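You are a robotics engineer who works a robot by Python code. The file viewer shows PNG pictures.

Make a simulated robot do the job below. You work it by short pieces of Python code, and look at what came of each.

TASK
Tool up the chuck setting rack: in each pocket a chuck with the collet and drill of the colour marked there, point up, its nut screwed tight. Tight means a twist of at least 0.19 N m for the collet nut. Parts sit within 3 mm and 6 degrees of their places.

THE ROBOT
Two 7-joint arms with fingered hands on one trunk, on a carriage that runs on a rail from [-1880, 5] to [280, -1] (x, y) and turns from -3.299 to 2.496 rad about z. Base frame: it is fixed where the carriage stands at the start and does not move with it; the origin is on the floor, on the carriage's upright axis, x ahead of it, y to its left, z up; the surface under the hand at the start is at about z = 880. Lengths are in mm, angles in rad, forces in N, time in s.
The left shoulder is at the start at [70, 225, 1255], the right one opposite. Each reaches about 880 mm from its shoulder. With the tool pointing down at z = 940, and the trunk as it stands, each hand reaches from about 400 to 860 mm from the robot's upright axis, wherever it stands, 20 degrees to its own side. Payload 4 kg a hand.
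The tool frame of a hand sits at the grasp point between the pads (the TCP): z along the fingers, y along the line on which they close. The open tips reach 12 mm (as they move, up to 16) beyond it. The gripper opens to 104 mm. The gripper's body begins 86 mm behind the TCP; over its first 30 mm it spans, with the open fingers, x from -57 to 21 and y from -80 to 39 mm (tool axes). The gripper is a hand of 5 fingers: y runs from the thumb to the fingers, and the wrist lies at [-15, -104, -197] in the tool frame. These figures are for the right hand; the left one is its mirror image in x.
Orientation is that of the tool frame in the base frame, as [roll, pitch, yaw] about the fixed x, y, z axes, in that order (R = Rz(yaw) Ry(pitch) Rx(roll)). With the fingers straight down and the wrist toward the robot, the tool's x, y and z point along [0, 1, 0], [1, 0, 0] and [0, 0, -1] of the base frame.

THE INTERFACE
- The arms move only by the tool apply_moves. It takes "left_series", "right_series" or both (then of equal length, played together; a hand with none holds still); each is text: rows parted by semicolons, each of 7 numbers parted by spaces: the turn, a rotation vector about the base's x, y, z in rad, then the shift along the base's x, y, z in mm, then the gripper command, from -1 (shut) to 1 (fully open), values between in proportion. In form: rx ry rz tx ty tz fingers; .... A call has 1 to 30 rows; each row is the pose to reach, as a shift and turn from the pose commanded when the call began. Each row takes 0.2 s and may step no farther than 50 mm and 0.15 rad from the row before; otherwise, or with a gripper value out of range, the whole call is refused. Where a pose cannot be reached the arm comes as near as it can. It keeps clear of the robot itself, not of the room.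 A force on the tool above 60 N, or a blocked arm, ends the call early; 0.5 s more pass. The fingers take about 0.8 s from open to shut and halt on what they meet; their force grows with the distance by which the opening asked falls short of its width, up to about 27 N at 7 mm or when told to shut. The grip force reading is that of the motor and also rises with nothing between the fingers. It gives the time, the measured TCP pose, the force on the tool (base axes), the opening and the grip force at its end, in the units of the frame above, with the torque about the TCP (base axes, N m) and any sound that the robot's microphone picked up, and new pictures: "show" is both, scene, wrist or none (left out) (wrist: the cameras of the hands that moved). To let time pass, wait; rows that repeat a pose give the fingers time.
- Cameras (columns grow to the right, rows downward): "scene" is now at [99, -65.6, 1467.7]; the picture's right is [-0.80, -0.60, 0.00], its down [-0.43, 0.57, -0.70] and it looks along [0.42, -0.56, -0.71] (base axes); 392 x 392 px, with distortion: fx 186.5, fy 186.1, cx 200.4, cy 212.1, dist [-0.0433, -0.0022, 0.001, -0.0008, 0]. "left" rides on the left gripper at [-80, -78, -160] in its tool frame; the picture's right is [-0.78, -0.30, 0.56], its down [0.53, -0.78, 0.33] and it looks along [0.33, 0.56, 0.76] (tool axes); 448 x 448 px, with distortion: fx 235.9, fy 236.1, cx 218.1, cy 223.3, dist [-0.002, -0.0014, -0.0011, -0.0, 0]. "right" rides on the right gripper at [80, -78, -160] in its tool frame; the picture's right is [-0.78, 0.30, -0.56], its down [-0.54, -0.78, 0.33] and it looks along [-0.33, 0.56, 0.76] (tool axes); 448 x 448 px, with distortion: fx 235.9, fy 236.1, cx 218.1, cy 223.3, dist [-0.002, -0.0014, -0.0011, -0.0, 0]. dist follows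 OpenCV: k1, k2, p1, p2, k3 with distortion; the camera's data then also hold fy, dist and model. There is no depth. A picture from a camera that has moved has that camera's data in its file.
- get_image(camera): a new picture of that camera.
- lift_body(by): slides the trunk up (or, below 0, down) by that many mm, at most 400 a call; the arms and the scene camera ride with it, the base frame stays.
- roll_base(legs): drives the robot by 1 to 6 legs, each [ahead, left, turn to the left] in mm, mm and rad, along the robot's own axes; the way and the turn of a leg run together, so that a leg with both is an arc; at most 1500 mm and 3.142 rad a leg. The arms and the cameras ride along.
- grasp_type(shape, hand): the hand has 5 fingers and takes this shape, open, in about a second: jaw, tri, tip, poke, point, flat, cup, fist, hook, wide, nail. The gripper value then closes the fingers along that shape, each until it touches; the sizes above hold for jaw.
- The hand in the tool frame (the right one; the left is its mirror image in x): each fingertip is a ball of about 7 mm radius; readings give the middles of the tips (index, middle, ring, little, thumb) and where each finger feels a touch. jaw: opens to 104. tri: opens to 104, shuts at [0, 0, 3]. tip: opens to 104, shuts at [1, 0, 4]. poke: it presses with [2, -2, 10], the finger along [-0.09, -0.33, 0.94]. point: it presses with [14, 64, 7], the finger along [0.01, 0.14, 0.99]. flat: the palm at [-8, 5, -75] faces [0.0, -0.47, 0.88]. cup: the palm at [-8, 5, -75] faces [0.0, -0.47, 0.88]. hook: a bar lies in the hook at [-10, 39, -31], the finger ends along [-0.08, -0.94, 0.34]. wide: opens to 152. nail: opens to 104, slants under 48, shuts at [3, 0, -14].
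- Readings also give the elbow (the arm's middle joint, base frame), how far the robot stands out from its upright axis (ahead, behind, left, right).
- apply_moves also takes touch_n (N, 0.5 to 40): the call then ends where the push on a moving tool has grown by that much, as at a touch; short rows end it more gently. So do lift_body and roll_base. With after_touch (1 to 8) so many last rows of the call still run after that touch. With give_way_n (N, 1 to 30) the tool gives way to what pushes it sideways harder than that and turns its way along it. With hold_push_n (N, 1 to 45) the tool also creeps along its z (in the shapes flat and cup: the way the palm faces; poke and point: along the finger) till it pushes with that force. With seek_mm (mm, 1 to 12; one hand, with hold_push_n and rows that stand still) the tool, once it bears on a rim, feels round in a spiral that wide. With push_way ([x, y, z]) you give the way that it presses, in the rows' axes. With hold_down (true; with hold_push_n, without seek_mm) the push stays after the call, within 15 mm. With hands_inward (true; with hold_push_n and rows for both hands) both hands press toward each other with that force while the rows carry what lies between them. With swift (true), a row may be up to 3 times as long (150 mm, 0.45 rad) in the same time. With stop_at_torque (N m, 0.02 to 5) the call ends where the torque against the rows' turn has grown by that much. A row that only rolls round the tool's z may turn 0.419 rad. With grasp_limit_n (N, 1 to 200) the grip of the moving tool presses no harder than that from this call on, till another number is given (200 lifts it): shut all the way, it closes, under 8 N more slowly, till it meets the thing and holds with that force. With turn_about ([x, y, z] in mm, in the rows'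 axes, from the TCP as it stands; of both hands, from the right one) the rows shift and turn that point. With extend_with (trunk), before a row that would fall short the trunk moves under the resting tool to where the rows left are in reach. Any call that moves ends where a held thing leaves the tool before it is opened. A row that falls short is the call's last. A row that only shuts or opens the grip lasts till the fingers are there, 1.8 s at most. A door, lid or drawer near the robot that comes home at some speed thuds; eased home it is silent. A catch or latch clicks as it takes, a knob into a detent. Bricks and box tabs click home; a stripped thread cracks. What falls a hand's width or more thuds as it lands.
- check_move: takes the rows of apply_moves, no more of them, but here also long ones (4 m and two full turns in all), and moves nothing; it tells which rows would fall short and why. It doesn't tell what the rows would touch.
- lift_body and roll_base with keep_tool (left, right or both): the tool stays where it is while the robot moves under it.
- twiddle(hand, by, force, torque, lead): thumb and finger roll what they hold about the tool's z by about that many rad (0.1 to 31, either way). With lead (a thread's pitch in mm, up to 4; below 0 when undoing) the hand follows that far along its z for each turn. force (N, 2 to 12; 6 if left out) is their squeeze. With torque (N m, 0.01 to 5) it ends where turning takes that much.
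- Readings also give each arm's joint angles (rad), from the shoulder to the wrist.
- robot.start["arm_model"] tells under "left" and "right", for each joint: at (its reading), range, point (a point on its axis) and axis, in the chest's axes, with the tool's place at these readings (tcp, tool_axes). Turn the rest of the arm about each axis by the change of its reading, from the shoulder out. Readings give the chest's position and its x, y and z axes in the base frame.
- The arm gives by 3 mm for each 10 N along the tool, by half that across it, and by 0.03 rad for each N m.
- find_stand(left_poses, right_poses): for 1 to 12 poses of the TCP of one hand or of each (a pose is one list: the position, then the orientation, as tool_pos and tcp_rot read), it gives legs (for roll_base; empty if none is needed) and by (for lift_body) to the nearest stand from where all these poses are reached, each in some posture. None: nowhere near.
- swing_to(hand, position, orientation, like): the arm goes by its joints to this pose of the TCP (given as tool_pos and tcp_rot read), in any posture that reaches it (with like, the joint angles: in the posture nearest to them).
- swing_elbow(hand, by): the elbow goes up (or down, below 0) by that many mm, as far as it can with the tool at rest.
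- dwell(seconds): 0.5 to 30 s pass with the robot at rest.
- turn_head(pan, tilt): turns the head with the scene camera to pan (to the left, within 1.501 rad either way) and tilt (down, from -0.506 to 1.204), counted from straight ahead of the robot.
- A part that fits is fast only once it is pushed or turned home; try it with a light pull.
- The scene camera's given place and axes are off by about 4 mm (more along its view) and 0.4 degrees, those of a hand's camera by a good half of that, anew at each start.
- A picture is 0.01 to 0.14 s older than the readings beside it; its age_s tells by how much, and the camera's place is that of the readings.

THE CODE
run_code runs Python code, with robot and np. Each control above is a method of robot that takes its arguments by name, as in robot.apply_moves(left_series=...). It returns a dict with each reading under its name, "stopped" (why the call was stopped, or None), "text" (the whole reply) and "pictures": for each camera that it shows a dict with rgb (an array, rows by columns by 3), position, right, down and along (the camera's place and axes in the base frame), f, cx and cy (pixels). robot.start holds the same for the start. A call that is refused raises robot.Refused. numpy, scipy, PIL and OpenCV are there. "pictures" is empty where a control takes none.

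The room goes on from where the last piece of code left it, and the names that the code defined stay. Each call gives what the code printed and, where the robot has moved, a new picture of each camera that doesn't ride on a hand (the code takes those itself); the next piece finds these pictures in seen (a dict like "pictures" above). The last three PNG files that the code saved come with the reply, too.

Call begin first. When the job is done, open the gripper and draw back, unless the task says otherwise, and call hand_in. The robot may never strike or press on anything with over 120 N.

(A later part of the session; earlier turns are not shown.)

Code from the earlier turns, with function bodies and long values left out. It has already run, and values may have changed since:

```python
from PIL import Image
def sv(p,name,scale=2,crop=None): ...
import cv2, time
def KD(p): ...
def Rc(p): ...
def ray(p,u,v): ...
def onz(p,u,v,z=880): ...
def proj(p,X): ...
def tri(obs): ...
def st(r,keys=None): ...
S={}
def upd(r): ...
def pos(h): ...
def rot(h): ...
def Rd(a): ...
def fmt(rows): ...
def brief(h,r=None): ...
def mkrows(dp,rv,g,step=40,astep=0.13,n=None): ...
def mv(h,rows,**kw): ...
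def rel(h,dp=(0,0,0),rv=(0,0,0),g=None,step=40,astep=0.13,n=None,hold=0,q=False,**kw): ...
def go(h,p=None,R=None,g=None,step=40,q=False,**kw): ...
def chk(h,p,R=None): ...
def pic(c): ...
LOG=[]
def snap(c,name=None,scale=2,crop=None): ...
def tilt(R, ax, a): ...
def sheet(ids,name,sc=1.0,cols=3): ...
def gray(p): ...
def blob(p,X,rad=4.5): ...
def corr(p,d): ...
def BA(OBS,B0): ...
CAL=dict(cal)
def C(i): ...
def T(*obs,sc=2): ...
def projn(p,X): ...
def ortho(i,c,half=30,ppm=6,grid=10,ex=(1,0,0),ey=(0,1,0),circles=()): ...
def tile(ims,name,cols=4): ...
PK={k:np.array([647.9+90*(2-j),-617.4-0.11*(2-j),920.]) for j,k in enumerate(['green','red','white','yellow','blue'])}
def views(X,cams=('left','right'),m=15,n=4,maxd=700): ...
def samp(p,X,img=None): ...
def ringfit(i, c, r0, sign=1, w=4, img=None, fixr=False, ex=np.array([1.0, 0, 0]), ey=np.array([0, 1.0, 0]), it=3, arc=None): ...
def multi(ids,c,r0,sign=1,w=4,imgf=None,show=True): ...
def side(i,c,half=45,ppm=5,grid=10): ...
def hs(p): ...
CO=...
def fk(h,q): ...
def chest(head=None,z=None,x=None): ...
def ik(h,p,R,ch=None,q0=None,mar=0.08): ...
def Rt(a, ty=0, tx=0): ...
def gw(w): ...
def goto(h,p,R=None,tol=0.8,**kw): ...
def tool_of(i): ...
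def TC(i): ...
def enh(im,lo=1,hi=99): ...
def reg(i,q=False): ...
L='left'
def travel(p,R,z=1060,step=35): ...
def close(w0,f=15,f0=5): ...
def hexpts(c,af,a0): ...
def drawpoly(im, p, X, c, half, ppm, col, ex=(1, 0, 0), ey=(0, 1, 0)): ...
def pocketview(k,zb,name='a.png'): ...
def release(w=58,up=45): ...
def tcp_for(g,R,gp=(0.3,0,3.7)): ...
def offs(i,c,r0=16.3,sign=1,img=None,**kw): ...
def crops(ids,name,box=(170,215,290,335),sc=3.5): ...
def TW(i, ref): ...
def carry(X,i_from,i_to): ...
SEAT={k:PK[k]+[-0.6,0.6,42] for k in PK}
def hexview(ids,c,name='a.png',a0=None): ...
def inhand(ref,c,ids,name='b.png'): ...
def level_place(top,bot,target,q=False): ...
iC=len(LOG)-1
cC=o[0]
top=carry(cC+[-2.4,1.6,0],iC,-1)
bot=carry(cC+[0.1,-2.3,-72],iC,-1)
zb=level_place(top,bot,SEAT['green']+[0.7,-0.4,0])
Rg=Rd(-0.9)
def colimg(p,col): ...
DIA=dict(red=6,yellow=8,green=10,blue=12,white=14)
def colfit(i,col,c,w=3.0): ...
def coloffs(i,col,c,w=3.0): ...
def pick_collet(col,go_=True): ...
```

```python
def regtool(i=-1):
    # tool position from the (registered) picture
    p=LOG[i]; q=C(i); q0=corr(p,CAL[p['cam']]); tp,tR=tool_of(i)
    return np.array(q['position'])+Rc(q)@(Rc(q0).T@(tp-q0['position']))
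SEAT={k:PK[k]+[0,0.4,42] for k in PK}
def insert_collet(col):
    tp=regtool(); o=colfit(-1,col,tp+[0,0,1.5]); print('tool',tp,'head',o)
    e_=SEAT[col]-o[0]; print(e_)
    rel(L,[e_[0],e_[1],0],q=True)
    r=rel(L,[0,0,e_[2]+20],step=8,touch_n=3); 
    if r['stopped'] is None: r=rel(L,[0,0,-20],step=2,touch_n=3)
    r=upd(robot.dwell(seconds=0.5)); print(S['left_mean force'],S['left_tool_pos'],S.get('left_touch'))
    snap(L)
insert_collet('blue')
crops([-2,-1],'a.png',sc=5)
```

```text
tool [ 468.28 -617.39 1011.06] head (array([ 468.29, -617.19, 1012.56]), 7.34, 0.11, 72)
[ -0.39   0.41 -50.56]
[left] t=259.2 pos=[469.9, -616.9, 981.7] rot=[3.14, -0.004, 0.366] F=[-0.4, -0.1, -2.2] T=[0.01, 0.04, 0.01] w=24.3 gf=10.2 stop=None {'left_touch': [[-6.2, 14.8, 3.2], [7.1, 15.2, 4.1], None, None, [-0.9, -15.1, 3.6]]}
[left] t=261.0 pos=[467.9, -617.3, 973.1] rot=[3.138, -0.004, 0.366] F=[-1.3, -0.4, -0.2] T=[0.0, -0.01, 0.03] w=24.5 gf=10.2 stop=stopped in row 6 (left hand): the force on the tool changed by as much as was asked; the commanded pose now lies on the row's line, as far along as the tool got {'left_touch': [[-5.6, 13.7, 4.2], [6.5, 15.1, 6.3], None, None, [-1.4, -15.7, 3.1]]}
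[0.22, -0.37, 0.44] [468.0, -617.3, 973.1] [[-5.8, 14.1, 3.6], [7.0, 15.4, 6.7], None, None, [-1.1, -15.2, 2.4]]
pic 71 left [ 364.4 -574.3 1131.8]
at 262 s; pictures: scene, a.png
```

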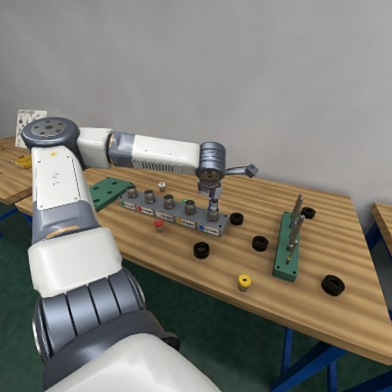

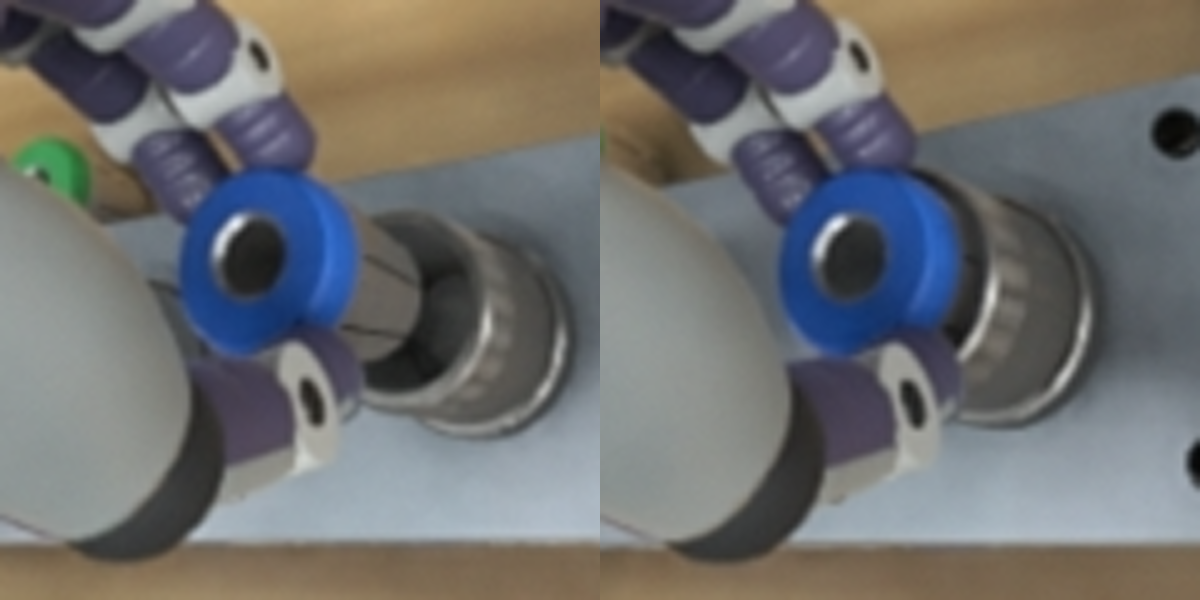

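```python
rel(L,[0,0,0.5],q=True)
r=rel(L,g=gw(48),hold=1); print([l for l in r['text'].split('\n') if 'sound' in l or 'hear' in l or 'micro' in l])
snap(L); reg(-1)
rel(L,[0,0,35],step=15); snap(L); reg(-1)
rel(L,[80,40,10],step=30); snap(L,'b.png'); reg(-1)
c=SEAT['blue']+[0,0,6]
obs=[]
for i in (-3,-2,-1):
    o=colfit(i,'blue',c); print(o); obs.append((C(i),*proj(C(i),o[0])))
print(tri(obs))
crops([-3,-2],'a.png',sc=5)
```

```text
[left] t=263.3 pos=[468.0, -617.3, 973.3] rot=[3.14, -0.004, 0.366] F=[0.5, 0.2, 0.0] T=[-0.02, -0.01, -0.03] w=47.6 gf=0.0 stop=None {}
[]
pic 72 left [ 364.5 -574.4 1132.2]
reg 72 ['r3', 'r4'] [-1.23 -0.35 -0.08] 0.43
[left] t=264.5 pos=[468.9, -617.3, 1009.6] rot=[3.14, -0.003, 0.365] F=[-0.6, 0.4, 0.3] T=[0.0, -0.01, 0.04] w=47.6 gf=0.0 stop=None {}
pic 73 left [ 364.  -574.8 1166.9]
reg 73 ['r3', 'r4'] [-0.42 -0.4   0.24] 0.6
[left] t=265.7 pos=[547.6, -577.8, 1018.9] rot=[3.14, -0.001, 0.364] F=[0.2, 0.8, -0.6] T=[0.03, 0.0, 0.01] w=47.6 gf=0.1 stop=None {}
pic 74 left [ 444.2 -533.4 1177.3]
reg 74 ['r3', 'r4'] [-0.04 -0.04  0.19] 0.3
(array([ 468.23, -616.96,  968.  ]), 7.51, 0.1, 72)
(array([ 467.79, -617.04,  968.  ]), 7.4, 0.12, 70)
(array([ 467.14, -617.24,  968.  ]), 7.43, 0.11, 72)
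(array([ 466.94, -616.54,  969.83]), [[0.1, -0.1], [-0.1, 0.1], [-0.0, -0.0]])
at 266 s; pictures: scene, b.png, a.png
```

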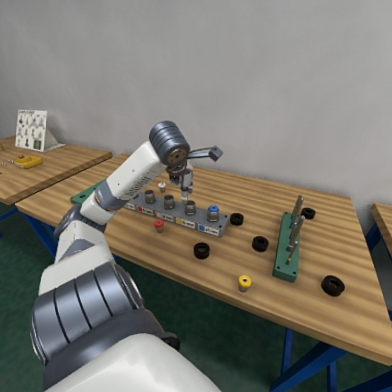

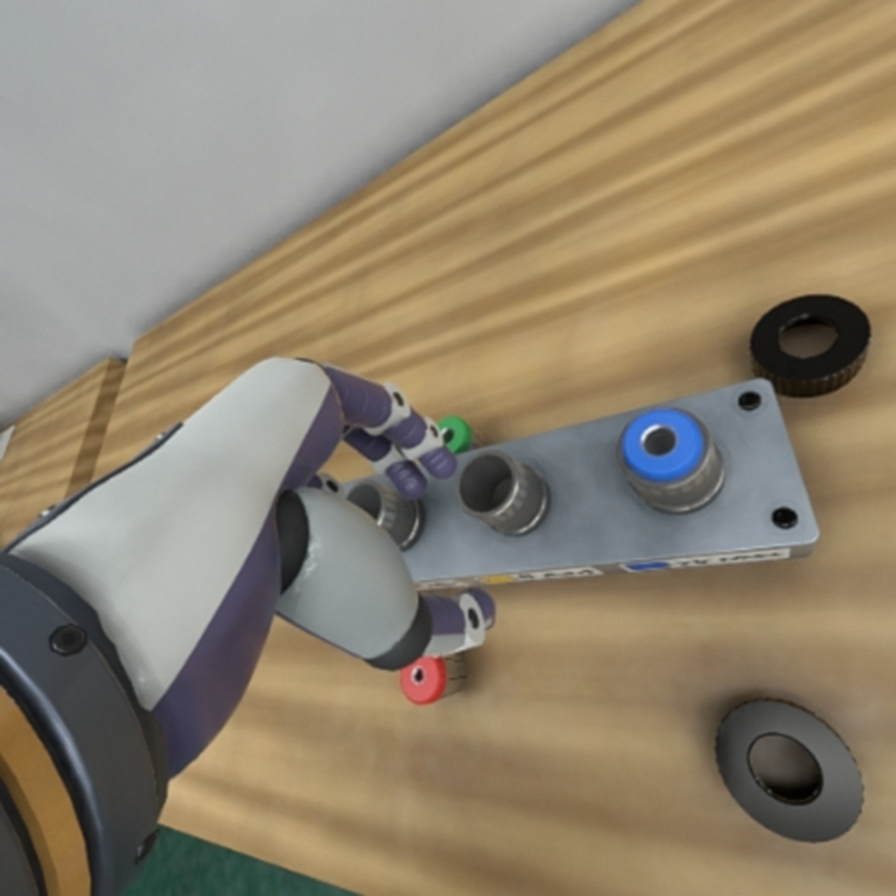

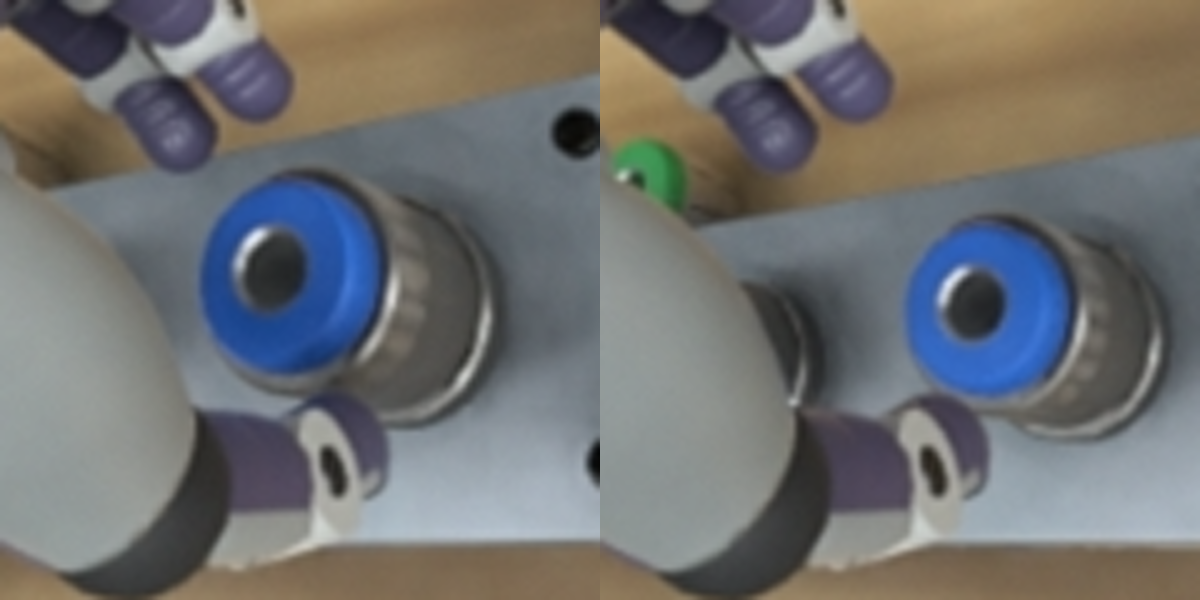

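```python
def drop_collet(col):
    rel(L,[0,0,0.5],q=True); rel(L,g=gw(48),hold=1,q=True)
    rel(L,[0,0,35],step=15,q=True); snap(L); reg(-1)
    print('seated',colfit(-1,col,SEAT[col]+[0,0,8]),SEAT[col])
def fetch_collet(col,a):
    CO[col][2]=920
    rel(L,g=gw(54),q=True)
    travel(CO[col]+[0,0,45],Rd(a),1020)
    snap(L); reg(-1); o=colfit(-1,col,CO[col],w=4); print(o); CO[col]=o[0]
def place_collet(col,a):
    travel(SEAT[col]+[0,0,50],Rd(a),1030)
    snap(L); reg(-1); insert_collet(col)
    assert pos(L)[2]<976
    drop_collet(col)
fetch_collet('red',-1.0)
pick_collet('red')
assert S['left_mean force'][2]<-0.8
place_collet('red',-1.0)
crops([-3,-2,-1],'b.png')
```

```text
[left] t=268.3 pos=[631.1, -519.1, 963.9] rot=[3.14, 0.003, 0.571] F=[-0.1, -0.8, -0.1] T=[-0.02, -0.02, 0.01] w=52.8 gf=0.1 stop=None {}
elbow [767.8, -206.9, 1004.6] [-0.824, 1.049, 1.278, 2.337, 0.915, -1.845, 1.082]
pic 75 left [ 522.4 -495.6 1122.1]
reg 75 ['p1', 'p2'] [ 0.06 -0.35  0.38] 0.39
(array([ 631.82, -518.25,  920.  ]), 4.56, 0.11, 72)
[ -1.19  -0.68 -43.19] (array([ 631.35, -517.5 ,  920.  ]), 4.56, 0.11, 72)
[left] t=270.4 pos=[630.0, -519.1, 919.9] rot=[3.14, 0.003, 0.571] F=[-0.4, -0.7, 1.2] T=[-0.01, 0.0, 0.01] w=52.8 gf=0.1 stop=None {}
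pic 76 left [ 520.6 -499.5 1077.8]
[-0.09  1.13  0.98] (array([ 630.79, -519.97,  920.  ]), 4.58, 0.1, 72)
[left] t=273.8 pos=[629.9, -518.9, 920.1] rot=[3.138, 0.003, 0.571] F=[-0.3, -0.8, 0.6] T=[-0.01, -0.02, -0.03] w=27.8 gf=2.9 stop=None {'left_touch': [[-7.0, 12.5, 4.0], [6.9, 15.4, 3.7], None, None, [0.5, -16.0, 2.0]]}
[left] t=274.7 pos=[630.0, -518.8, 920.0] rot=[3.14, 0.003, 0.571] F=[0.2, 0.4, 0.6] T=[0.0, 0.02, -0.01] w=26.5 gf=9.9 stop=None {'left_touch': [[-6.5, 12.8, 3.2], [7.3, 15.6, 4.1], None, None, [-0.1, -16.4, 3.4]]}
[[-8.4, 18.2, 3.4], [8.8, 19.4, 3.8], [25.3, -5.0, -64.6], [37.8, -5.6, -69.6], [0.2, -20.4, 3.3]]
pic 77 left [ 518.7 -496.4 1078.3]
[left] t=276.8 pos=[630.0, -518.5, 995.6] rot=[-3.141, -0.003, 0.576] F=[0.3, 0.0, -1.9] T=[0.01, 0.01, 0.04] w=24.2 gf=10.3 stop=None {'left_touch': [[-6.8, 13.6, 3.7], [6.7, 14.8, 3.6], None, None, [0.0, -16.4, 2.5]]}
[0.04, 0.34, -1.84]
pic 78 left [ 519.8 -498.  1155.2]
[left] t=279.9 pos=[737.3, -617.5, 1012.6] rot=[3.136, 0.005, 0.565] F=[-0.6, -0.5, -2.1] T=[0.03, -0.01, -0.01] w=23.1 gf=10.3 stop=None {'left_touch': [[-7.6, 13.2, 4.9], [6.7, 14.4, 4.3], None, None, [-0.4, -15.8, 3.2]]}
elbow [768.2, -253.6, 1041.2] [-0.801, 1.229, 1.354, 1.801, 0.932, -1.674, 0.749]
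pic 79 left [ 628.1 -594.8 1170.1]
reg 79 ['p3', 'r1'] [0.16 0.23 0.09] 1.12
tool [ 738.16 -617.14 1011.33] head (array([ 736.5 , -615.69, 1012.83]), 4.37, 0.19, 69)
[  1.4   -1.42 -50.83]
[left] t=282.1 pos=[738.5, -618.6, 980.2] rot=[3.137, 0.007, 0.565] F=[0.4, 0.9, -2.4] T=[-0.01, 0.01, 0.02] w=23.1 gf=9.8 stop=None {'left_touch': [[-6.9, 13.7, 4.7], [6.4, 15.1, 3.3], None, None, [-0.1, -15.4, 3.1]]}
[left] t=283.8 pos=[738.5, -619.2, 972.5] rot=[3.137, 0.007, 0.565] F=[0.0, 0.9, -1.7] T=[0.0, -0.04, 0.01] w=23.9 gf=9.9 stop=stopped in row 6 (left hand): the force on the tool changed by as much as was asked; the commanded pose now lies on the row's line, as far along as the tool got {'left_touch': [[-6.6, 12.0, 4.9], [7.0, 14.4, 4.0], None, None, [0.1, -15.7, 2.8]]}
[0.16, -0.31, -1.32] [738.5, -619.3, 972.5] [[-6.9, 11.5, 3.7], [6.8, 14.6, 3.4], None, None, [-0.1, -16.7, 3.5]]
pic 80 left [ 628.3 -596.6 1131.5]
pic 81 left [ 628.4 -595.  1168.6]
reg 81 ['p3', 'r1'] [ 0.41 -0.07 -0.21] 0.84
seated (array([ 738.06, -616.65,  970.  ]), 4.43, 0.1, 70) [ 737.9  -617.11  962.  ]
at 288 s; pictures: scene, a.png, b.png
```

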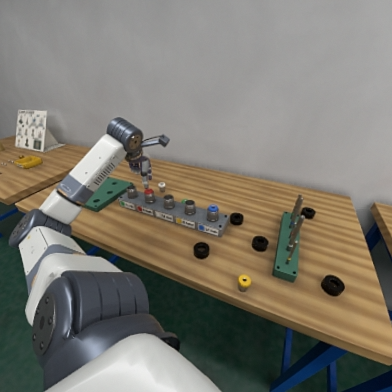

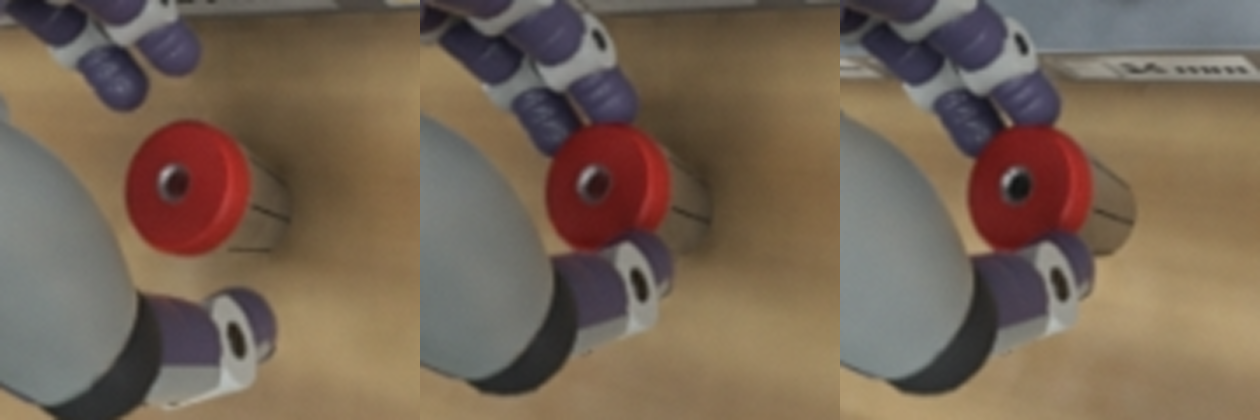

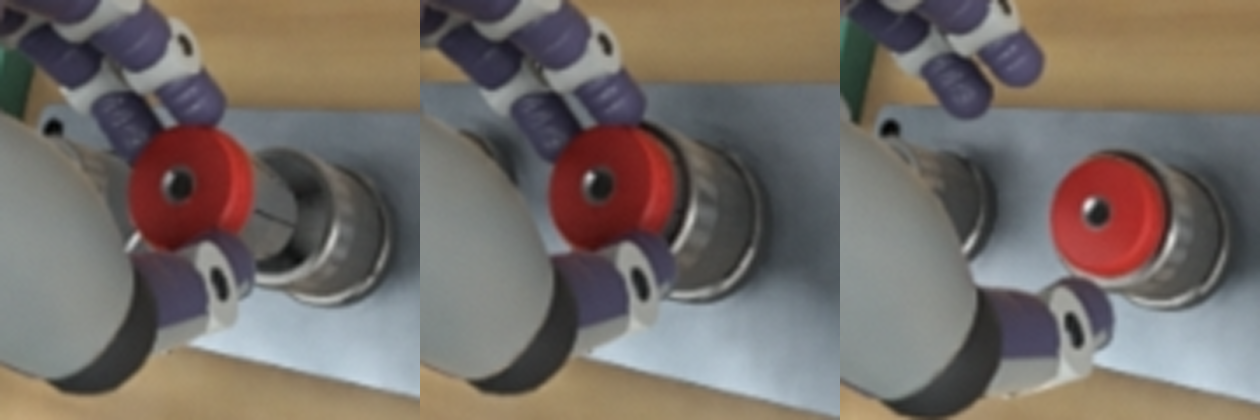

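```python
upd(robot.lift_body(by=70,keep_tool='left')); print(S['chest position'],S['left_elbow'])
upd(robot.swing_elbow(hand=L,by=120)); print(S['left_elbow'],S['left_joint angles'])
fetch_collet('white',-1.0)
pick_collet('white')
assert S['left_mean force'][2]<-0.8
place_collet('white',-1.0)
crops([-3,-2,-1],'b.png')
```

```text
[279.6, -1.8, 1182.1] [767.2, -231.9, 1090.3]
[780.8, -222.3, 1126.7] [-1.068, 1.164, 1.325, 1.834, 0.939, -1.408, 0.878]
[left] t=293.6 pos=[775.5, -753.3, 964.6] rot=[3.136, -0.004, 0.574] F=[-0.4, 0.0, 0.3] T=[0.01, 0.01, 0.0] w=52.6 gf=0.1 stop=None {}
elbow [741.5, -338.7, 1180.3] [-0.97, 1.567, 0.904, 1.201, 1.133, -1.021, 0.815]
pic 82 left [ 664.2 -731.9 1122.7]
reg 82 ['r1'] [ 0.72 -0.55  0.51] 0.32
(array([ 775.5 , -754.44,  920.  ]), 8.21, 0.1, 57)
[ -1.02  -0.41 -44.32] (array([ 774.09, -753.61,  920.  ]), 8.19, 0.1, 57)
[left] t=295.8 pos=[774.7, -753.6, 919.6] rot=[3.137, -0.004, 0.574] F=[-0.3, 0.7, 1.0] T=[0.01, 0.02, -0.01] w=52.6 gf=0.2 stop=None {}
pic 83 left [ 663.7 -732.7 1077.2]
[-0.7  -0.38  1.2 ] (array([ 773.93, -754.  ,  920.  ]), 8.35, 0.09, 59)
[left] t=298.6 pos=[774.6, -753.7, 919.8] rot=[3.137, -0.002, 0.574] F=[0.9, -0.4, 0.1] T=[0.0, -0.01, 0.04] w=27.5 gf=3.2 stop=None {'left_touch': [[-5.9, 14.0, 4.5], [6.1, 15.3, 4.7], None, None, [-1.1, -15.6, 3.1]]}
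[left] t=299.5 pos=[774.6, -753.7, 920.1] rot=[3.136, -0.002, 0.574] F=[0.4, 1.0, 0.8] T=[-0.01, 0.0, 0.01] w=24.4 gf=9.3 stop=None {'left_touch': [[-6.0, 14.1, 4.2], [6.7, 15.3, 4.0], None, None, [-0.7, -14.8, 3.3]]}
[[-8.5, 18.6, 4.3], [7.6, 19.3, 4.2], [25.4, -4.6, -64.7], [37.2, -5.2, -70.0], [-1.5, -20.6, 2.3]]
pic 84 left [ 663.6 -732.6 1077.7]
[left] t=301.6 pos=[775.1, -753.9, 995.6] rot=[3.137, -0.002, 0.574] F=[0.7, 0.4, -1.4] T=[0.04, 0.03, 0.04] w=25.5 gf=9.9 stop=None {'left_touch': [[-6.1, 14.2, 4.3], [6.9, 14.3, 3.9], None, None, [-0.4, -15.5, 2.6]]}
[-0.19, -0.21, -1.31]
pic 85 left [ 663.8 -734.1 1154. ]
[left] t=305.0 pos=[650.4, -618.9, 1012.0] rot=[-3.137, 0.006, 0.576] F=[0.1, 0.2, -1.8] T=[0.0, 0.02, 0.02] w=24.2 gf=9.6 stop=None {'left_touch': [[-6.2, 13.9, 3.4], [7.1, 14.3, 4.6], None, None, [0.0, -15.0, 3.3]]}
elbow [763.5, -264.8, 1097.0] [-0.682, 1.234, 1.004, 1.997, 0.852, -1.648, 1.058]
pic 86 left [ 538.3 -598.3 1171.1]
reg: no bolts
tool [ 647.62 -619.04 1011.51] head (array([ 646.68, -618.2 , 1013.01]), 8.07, 0.12, 53)
[  1.22   1.2  -51.01]
[left] t=307.3 pos=[650.1, -617.3, 979.0] rot=[-3.137, 0.006, 0.576] F=[-1.1, 1.0, -2.2] T=[-0.03, 0.01, 0.01] w=24.2 gf=10.0 stop=None {'left_touch': [[-6.3, 13.6, 4.1], [6.6, 15.3, 2.9], None, None, [-0.1, -15.3, 2.4]]}
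[left] t=308.9 pos=[649.8, -617.6, 973.8] rot=[-3.139, 0.005, 0.575] F=[-2.5, 1.1, 0.2] T=[-0.05, -0.01, -0.01] w=23.3 gf=9.7 stop=stopped in row 5 (left hand): the force on the tool changed by as much as was asked; the commanded pose now lies on the row's line, as far along as the tool got {'left_touch': [[-6.4, 13.9, 3.9], [6.2, 15.7, 4.7], None, None, [0.1, -16.2, 3.1]]}
[-1.96, 0.53, 0.12] [650.0, -617.6, 973.8] [[-5.8, 14.6, 3.6], [6.1, 15.1, 4.6], None, None, [-0.1, -16.5, 3.3]]
pic 87 left [ 540.7 -596.8 1132.4]
pic 88 left [ 541.  -595.9 1168.6]
reg: no bolts
seated (array([ 648.44, -615.79,  970.  ]), 8.04, 0.11, 55) [ 647.9 -617.   962. ]
at 313 s; pictures: scene, a.png, b.png
```

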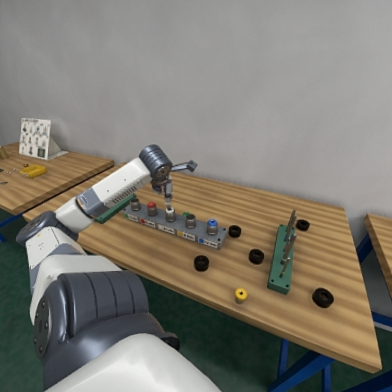

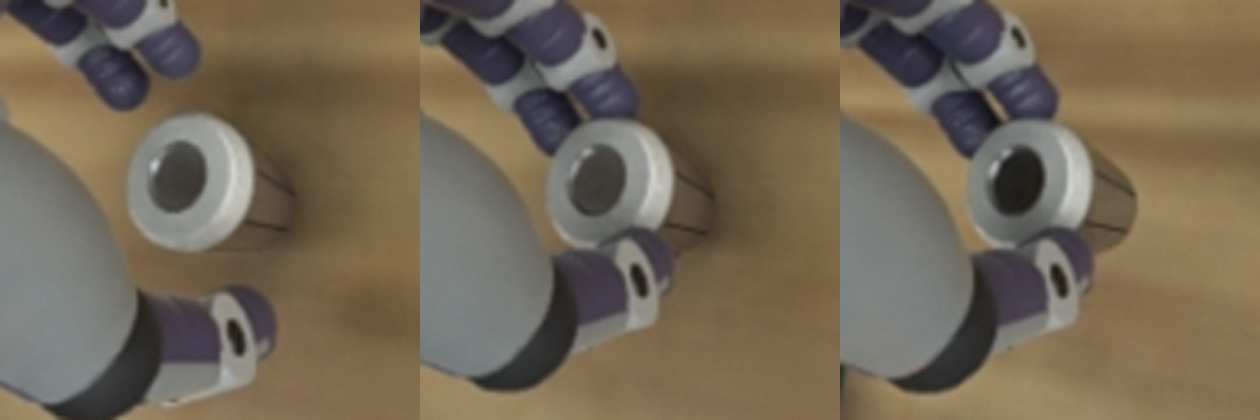

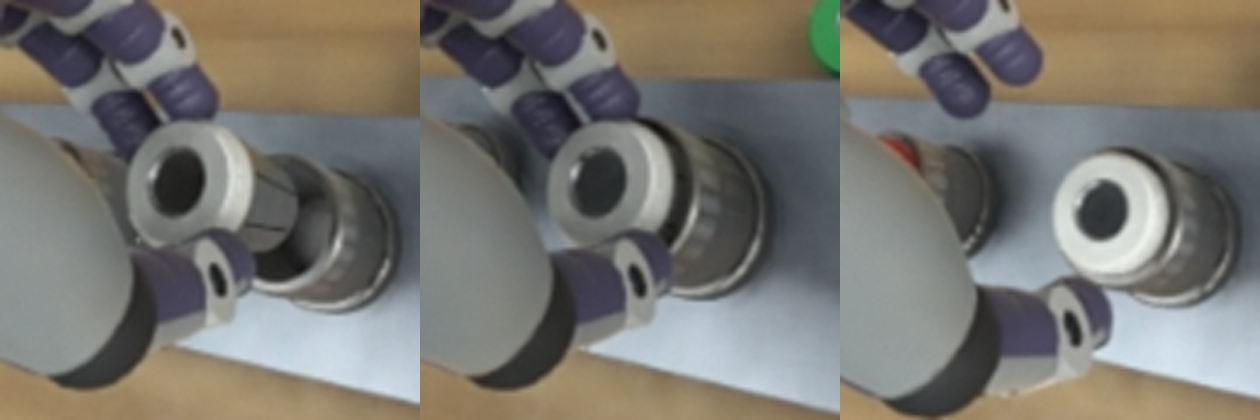

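```python
rel(L,[0,0,35],g=gw(50),q=True)
print(chk(L,[608,-675,1040],Rd(-3.1)))
print(ik(L,[608,-675,920],Rd(-3.14)))
```

```text
every row is in reach
left fingertips at the last pose, as now bent (base frame): [[575.0, -668.0, 1035.0], [575.0, -685.0, 1035.0], [615.0, -700.0, 1094.0], [617.0, -711.0, 1101.0], [640.0, -674.0, 1036.0]]
(array([-0.84,  1.85,  0.28,  1.06,  2.73, -1.25, -1.8 ]), np.float64(0.0030707216766187027), array([[ 386.74, -133.01, 1178.05],
       [ 449.09, -164.83, 1178.03],
       [ 526.9 , -228.02, 1196.74],
       [ 699.52, -389.71, 1229.8 ],
       [ 715.74, -488.27, 1199.54],
       [ 712.5 , -689.74, 1117.3 ],
       [ 679.43, -689.8 , 1073.38]]))
at 314 s; pictures: scene
```

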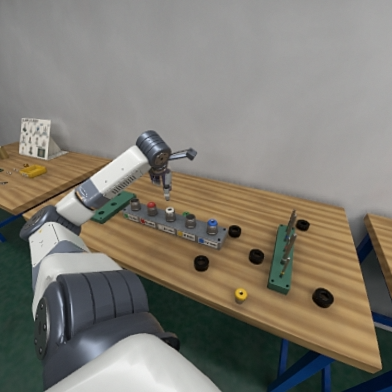

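```python
CO['green'][2]=920
travel(CO['green']+[0,0,65],Rd(-3.1),1040)
snap(L,'a.png'); reg(-1)
o=colfit(-1,'green',CO['green']); print(o)
tile([ortho(-1,CO['green'],40,8,circles=(7,16))],'b.png',1)
print(S['left_fingertips'])
```

```text
[left] t=318.5 pos=[608.0, -675.1, 985.7] rot=[3.14, -0.004, -1.53] F=[0.7, 0.2, 0.4] T=[0.01, -0.03, 0.02] w=49.1 gf=0.0 stop=None {}
elbow [720.8, -367.8, 1206.7] [-0.805, 1.71, 0.658, 1.1, 2.377, -1.417, -1.525]
pic 89 left [ 682.7 -593.2 1142.5]
reg 89 ['r3', 'r4', 's1', 's2', 's3', 's4'] [-1.19  1.61 -0.27] 1.95
(array([ 608.73, -674.7 ,  920.  ]), 6.42, 0.17, 71)
[[-7.0, 32.4, 3.8], [9.6, 31.9, 3.7], [25.4, -6.7, -54.7], [35.8, -9.1, -61.9], [-0.6, -33.9, 3.0]]
at 319 s; pictures: scene, a.png, b.png
```

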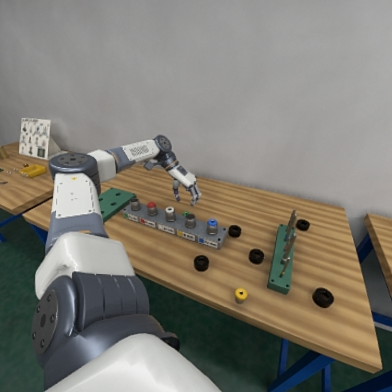

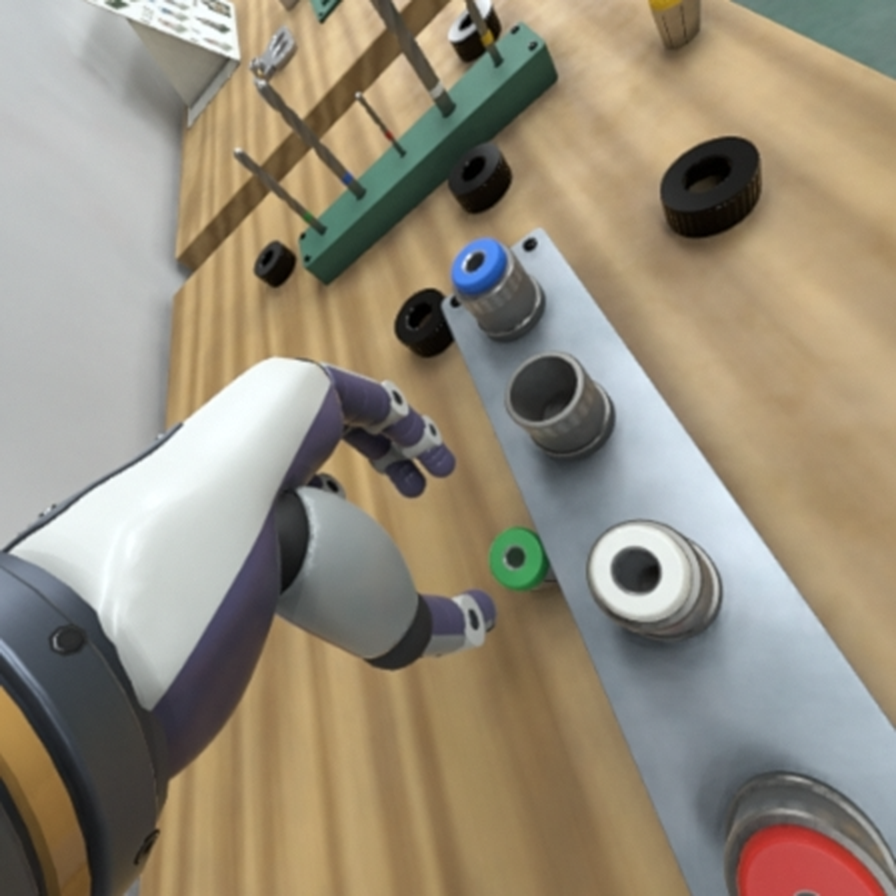

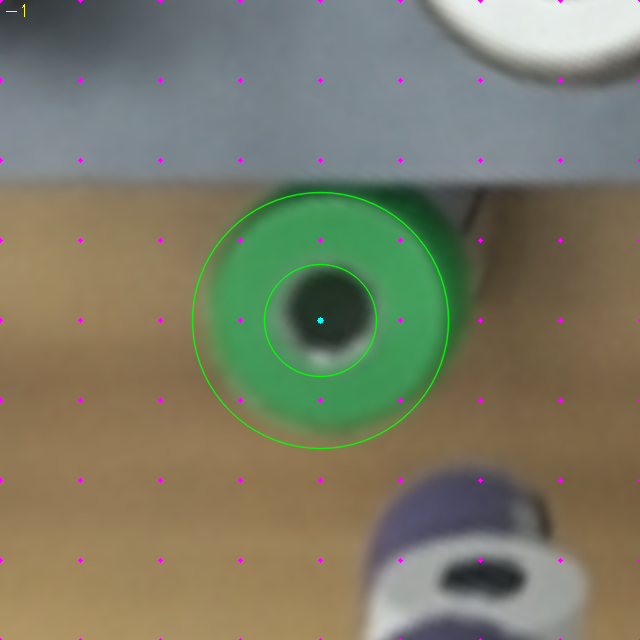

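```python
CO['green']=o[0]
rel(L,[0,0,-25],[0,0,0.08],g=gw(47),q=True)
snap(L); reg(-1)
d,o=coloffs(-1,'green',CO['green']); print(d,o)
r=rel(L,[d[0],d[1]-0.7,d[2]-0.5],step=6,touch_n=2); assert r['stopped'] is None
snap(L); d,o=coloffs(-1,'green',o[0]); print(d,o); print(S.get('left_touch'))
close(39,10,4)
snap(L)
rel(L,[0,-2,4],n=1,q=True); rel(L,[0,-6,16],step=6); rel(L,[0,0,70],step=20,hold=3); print(S['left_mean force'])
snap(L); crops([-3,-2,-1],'a.png')
```

```text
pic 90 left [ 675.8 -587.4 1117.3]
reg 90 ['r4', 's3', 's4'] [-0.53  0.65  0.37] 0.82
[  0.84   2.44 -38.41] (array([ 610.39, -675.52,  920.  ]), 6.55, 0.11, 71)
[left] t=321.2 pos=[609.3, -674.9, 921.4] rot=[-3.141, -0.002, -1.446] F=[0.7, 0.0, 0.5] T=[0.01, 0.0, -0.03] w=46.7 gf=0.1 stop=None {}
pic 91 left [ 675.  -584.2 1079.4]
[ 1.02  0.36 -0.69] (array([ 609.54, -674.55,  920.  ]), 6.65, 0.12, 72)
[[-5.5, 13.7, 4.1], [6.8, 15.1, 3.1], None, None, [-0.3, -16.3, 3.3]]
[left] t=324.1 pos=[609.6, -674.7, 921.4] rot=[-3.141, -0.004, -1.445] F=[-0.5, 0.1, 0.5] T=[-0.01, 0.02, 0.0] w=24.4 gf=3.3 stop=None {'left_touch': [[-6.0, 12.6, 4.0], [6.1, 14.0, 3.6], None, None, [-0.3, -17.0, 3.2]]}
[left] t=324.9 pos=[609.4, -674.7, 921.4] rot=[-3.141, -0.004, -1.445] F=[-0.6, 0.3, 0.8] T=[0.02, 0.01, -0.01] w=22.6 gf=6.9 stop=None {'left_touch': [[-6.5, 13.2, 3.8], [6.3, 13.7, 4.3], None, None, [0.5, -17.5, 3.3]]}
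[[-8.3, 17.6, 4.2], [8.0, 17.5, 4.3], [25.6, -5.0, -64.4], [36.1, -4.4, -68.9], [-0.7, -22.1, 3.1]]
pic 92 left [ 675.2 -583.8 1079.3]
[left] t=326.5 pos=[607.9, -681.8, 940.4] rot=[-3.141, -0.004, -1.445] F=[0.2, -0.2, -2.0] T=[0.02, 0.01, -0.02] w=23.3 gf=9.8 stop=None {'left_touch': [[-7.0, 13.1, 3.2], [6.0, 13.4, 3.8], None, None, [-0.2, -15.6, 2.7]]}
[left] t=328.0 pos=[609.1, -682.3, 1011.9] rot=[-3.141, -0.004, -1.445] F=[-0.1, 0.2, -2.2] T=[-0.02, -0.01, -0.02] w=23.3 gf=10.0 stop=None {'left_touch': [[-7.2, 12.3, 4.4], [5.9, 13.5, 4.1], None, None, [0.3, -15.8, 4.4]]}
[0.16, 0.33, -1.53]
pic 93 left [ 676.8 -593.3 1169.1]
at 328 s; pictures: scene, a.png
```

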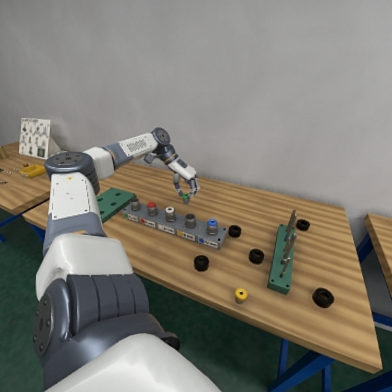

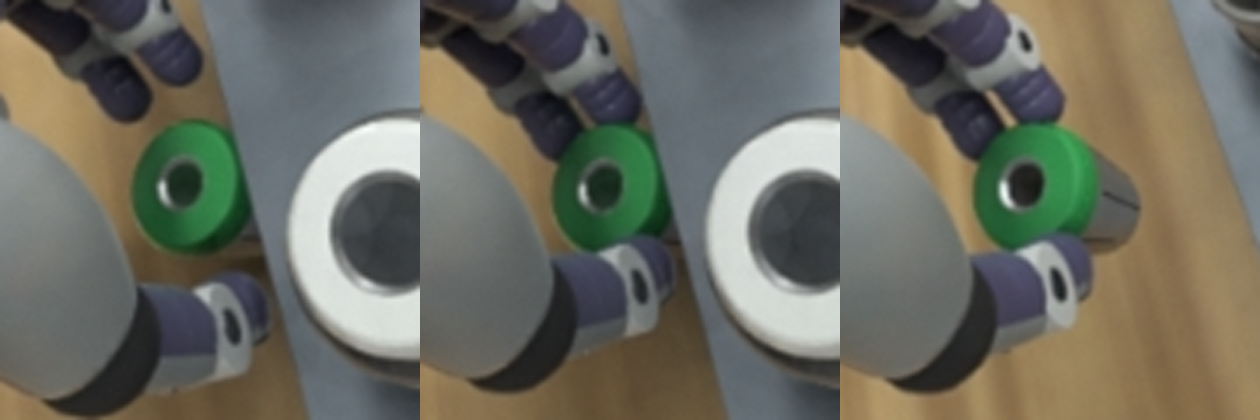

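```python
rel(L,[0,0,30],q=True)
travel([700,-660,1040],Rd(-1.8),1040)
place_collet('green',-1.0)
crops([-3,-2,-1],'b.png')
rel(L,[0,0,35],q=True)
for a in (-1.5,-2.0,-2.5):
    print(a,chk(L,[304,-421,1020],Rd(a))[:300]); print(ik(L,[304,-421,920],Rd(a))[:2])
```

```text
[left] t=331.8 pos=[700.6, -660.1, 1040.7] rot=[3.14, -0.009, -0.231] F=[0.4, 0.5, -2.1] T=[-0.02, -0.02, -0.01] w=23.3 gf=9.9 stop=None {'left_touch': [[-6.6, 12.6, 4.5], [7.2, 14.1, 3.7], None, None, [0.0, -15.8, 4.0]]}
elbow [754.8, -283.3, 1078.6] [-0.452, 1.215, 1.038, 1.58, 1.26, -1.459, -0.096]
[left] t=334.9 pos=[825.6, -618.3, 1014.6] rot=[-3.141, 0.0, 0.567] F=[-0.5, -0.4, 0.1] T=[0.0, -0.01, -0.01] w=6.5 gf=0.1 stop=stopped in row 1 (left hand): the held thing left the tool; the commanded pose is now the measured one {}
Traceback (most recent call last):
  File "code60", line 4, in <module>
    place_collet('green',-1.0)
    ~~~~~~~~~~~~^^^^^^^^^^^^^^
  File "code55", line 12, in place_collet
    travel(SEAT[col]+[0,0,50],Rd(a),1030)
    ~~~~~~^^^^^^^^^^^^^^^^^^^^^^^^^^^^^^^
  File "code30", line 26, in travel
    r=go(L,p,R,step=20); assert S['stopped'] is None,S['stopped']
                                ^^^^^^^^^^^^^^^^^^^^
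AssertionError: stopped in row 1 (left hand): the held thing left the tool; the commanded pose is now the measured one
at 335 s; pictures: scene
```

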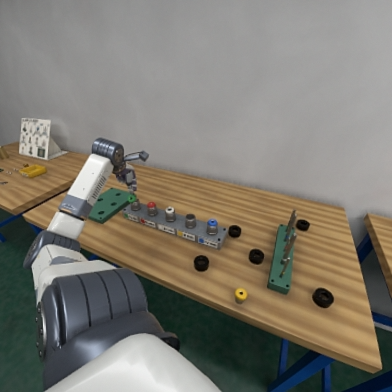

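```python
r=rel(L,g=gw(54),hold=1); print(r['text'][:600])
snap(L,'a.png'); reg(-1); crops([-1],'b.png',sc=6)
print(colfit(-1,'green',SEAT['green']+[0,0,8]),SEAT['green'])
```

```text
[left] t=336.1 pos=[825.6, -618.3, 1014.8] rot=[-3.141, 0.0, 0.567] F=[0.2, 0.4, -0.3] T=[0.0, 0.01, 0.0] w=53.0 gf=0.1 stop=None {}
t: 336.1
left_tool_pos: [825.6, -618.3, 1014.8]
left_tcp_rot: [-3.141, 0.0, 0.567]
left_ft_force: [0.2, 0.4, -0.3]
left_mean force: [0.14, -0.05, 0.03]
left_torque: [0.0, 0.01, 0.0]
left_grip_width: 53.0
left_grasp_force: 0.1
left_shape: tri
left_fingertips: [[-9.7, 34.1, 5.0], [7.5, 34.4, 3.6], [25.0, -6.5, -55.7], [36.6, -7.5, -62.0], [-0.6, -34.8, 3.2]]
left_joint angles: [-0.517, 1.077, 1.185, 1.592, 0.773, -1.557, 0.435]
left_elbow: [753.4, -247.7, 1046.7]
right_tool_pos: [-179.0, -163.8, 1221.0]
right_tcp_rot: [3.137, -0.001, -0.674]
right_ft_force: [-0.4, 1.4, 0.0]
right_mean force: [0.
pic 94 left [ 716.5 -597.6 1172.5]
reg 94 ['p3', 'r1'] [ 0.15 -0.13  0.46] 0.35
(array([ 831.21, -618.56,  970.  ]), 6.37, 0.65, 27) [ 827.9  -617.22  962.  ]
at 336 s; pictures: scene, a.png, b.png
```

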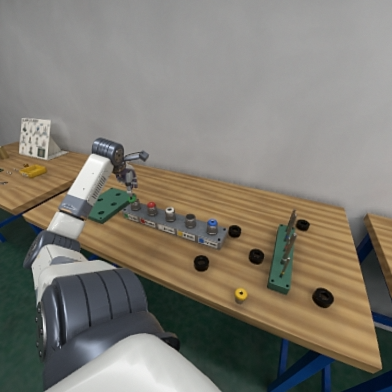

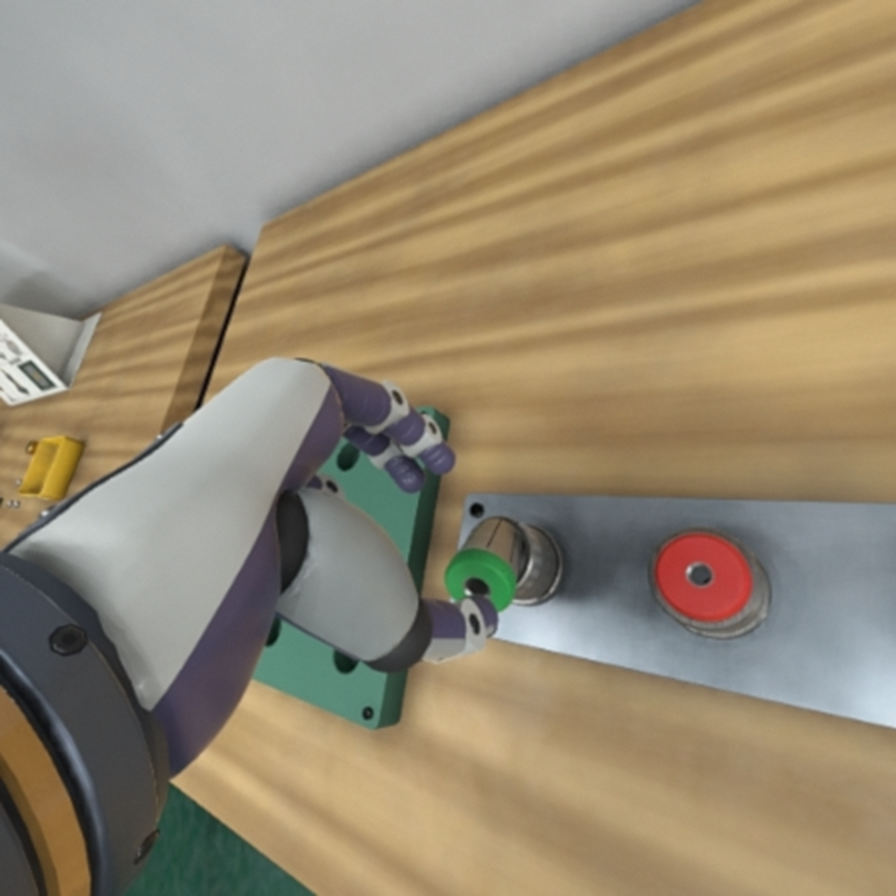

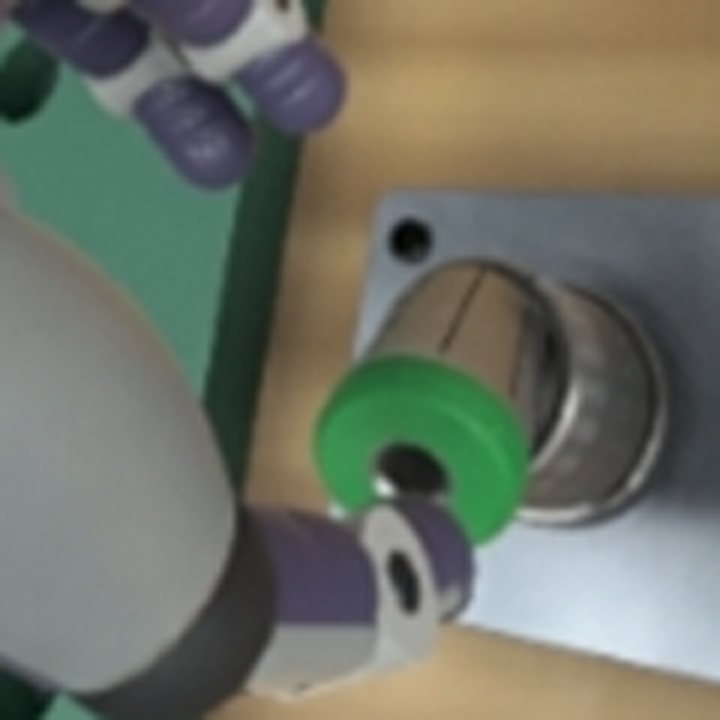

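```python
iG=len(LOG)-1
rel(L,[0,0,15],q=True)
rel(L,[0,60,0],step=30); snap(L); reg(-1)
rel(L,[70,-70,0],step=30); snap(L); reg(-1)
go(L,[790,-600,1030],Rd(-1.9)); snap(L); reg(-1)
def around(ids,X,name,half=45,sc=5,cols=2):
    ims=[];org=[]
    for i in ids:
        u,v=np.round(proj(C(i),X)).astype(int); im=np.pad(np.asarray(LOG[i]['rgb']).astype(np.uint8),((100,100),(100,100),(0,0)))
        ims.append(cv2.resize(im[v-half+100:v+half+100,u-half+100:u+half+100],None,fx=sc,fy=sc,interpolation=cv2.INTER_CUBIC)); org.append((u-half,v-half))
    tile(ims,name,cols); return org
org=around([iG,-3,-2,-1],SEAT['green']+[-5,8,15],'a.png',45,6); print(org)
```

```text
[left] t=337.7 pos=[825.3, -558.3, 1027.6] rot=[-3.142, 0.0, 0.567] F=[-0.1, 0.2, 0.4] T=[0.01, 0.05, -0.01] w=53.0 gf=0.1 stop=None {}
pic 95 left [ 714.8 -537.2 1186.6]
reg 95 ['p1', 'r1', 'r2'] [0.37 0.34 0.37] 1.91
[left] t=339.0 pos=[895.9, -628.9, 1029.3] rot=[-3.135, -0.001, 0.567] F=[0.4, -0.8, -0.5] T=[0.02, 0.02, 0.0] w=53.0 gf=0.1 stop=None {}
pic 96 left [ 786.7 -607.9 1187.6]
reg 96 ['p1', 'p3', 'p4', 'r1', 'r2'] [-0.25 -0.    0.53] 1.15
[left] t=340.7 pos=[790.6, -598.4, 1029.1] rot=[3.134, -0.004, -0.328] F=[0.2, -0.2, -0.1] T=[0.01, 0.0, -0.02] w=53.0 gf=0.1 stop=None {}
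pic 97 left [ 737.3 -499.3 1188.3]
reg 97 ['r2'] [ 0.13  0.31 -0.04] 0.13
[(np.int64(199), np.int64(239)), (np.int64(212), np.int64(182)), (np.int64(283), np.int64(264)), (np.int64(178), np.int64(248))]
at 341 s; pictures: scene, a.png
```

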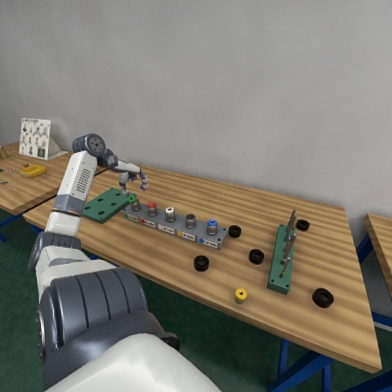

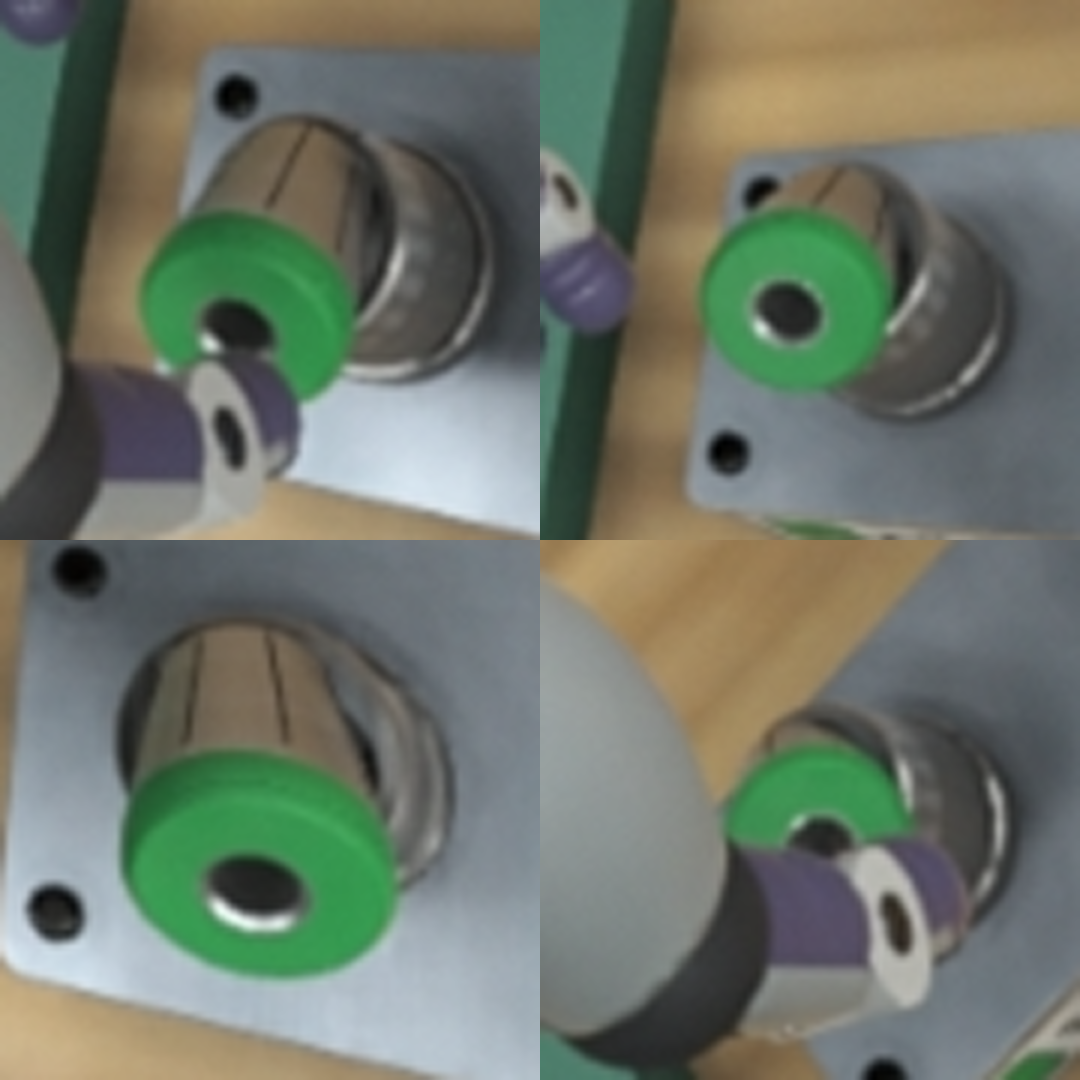

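```python
def A_(j,x,y,sc=6,n=540): 
    x=x-(j%2)*n; y=y-(j//2)*n
    return (org[j][0]+(x+.5)/sc-.5,org[j][1]+(y+.5)/sc-.5)
ids=[94,95,96,97]
H,res=tri([(C(ids[j]),*A_(j,x,y)) for j,x,y in [(0,235,331),(1,786,311),(2,256,892),(3,820,842)]]); print(H,res)
# fit a cone model to the silhouette: overlay
def circ3(c,n,r):
    n=n/np.linalg.norm(n); a=np.cross(n,[1,0,0.]); a/=np.linalg.norm(a); b=np.cross(n,a); th=np.linspace(0,2*np.pi,60)
    return c+r*(np.cos(th)[:,None]*a+np.sin(th)[:,None]*b)
def overlay(ids,X,curves,name,half=45,sc=6,cols=2):
    org_=around(ids,X,name,half,sc,cols); im=np.array(Image.open(name)); n=2*half*sc
    for j,i in enumerate(ids):
        for cv_ in curves:
            uv=(projn(C(i),cv_)-org_[j]+.5)*sc-.5+[(j%cols)*n,(j//cols)*n]
            cv2.polylines(im,[np.round(uv*16).astype(np.int32)],False,(255,0,255),1,cv2.LINE_AA,4)
    Image.fromarray(im).save(name)
n_=H-(SEAT['green']+[0.5,-3,-3]); n_/=np.linalg.norm(n_); print(n_,np.degrees(np.arccos(n_[2])))
overlay(ids,SEAT['green']+[-5,8,15],[circ3(H,n_,6.5),circ3(H-1.5*n_,n_,16),circ3(H-8*n_,n_,16),circ3(H-40*n_,n_,11.7),circ3(SEAT['green'],np.array([0,0,1.]),16.3)],'a.png')
```

```text
[ 822.26 -599.29  986.25] [[0.2, 0.2], [-0.1, -0.5], [0.7, 0.0], [-0.1, 0.7]]
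[-0.18  0.6   0.78] 38.67483826274785
at 341 s; pictures: a.png
```

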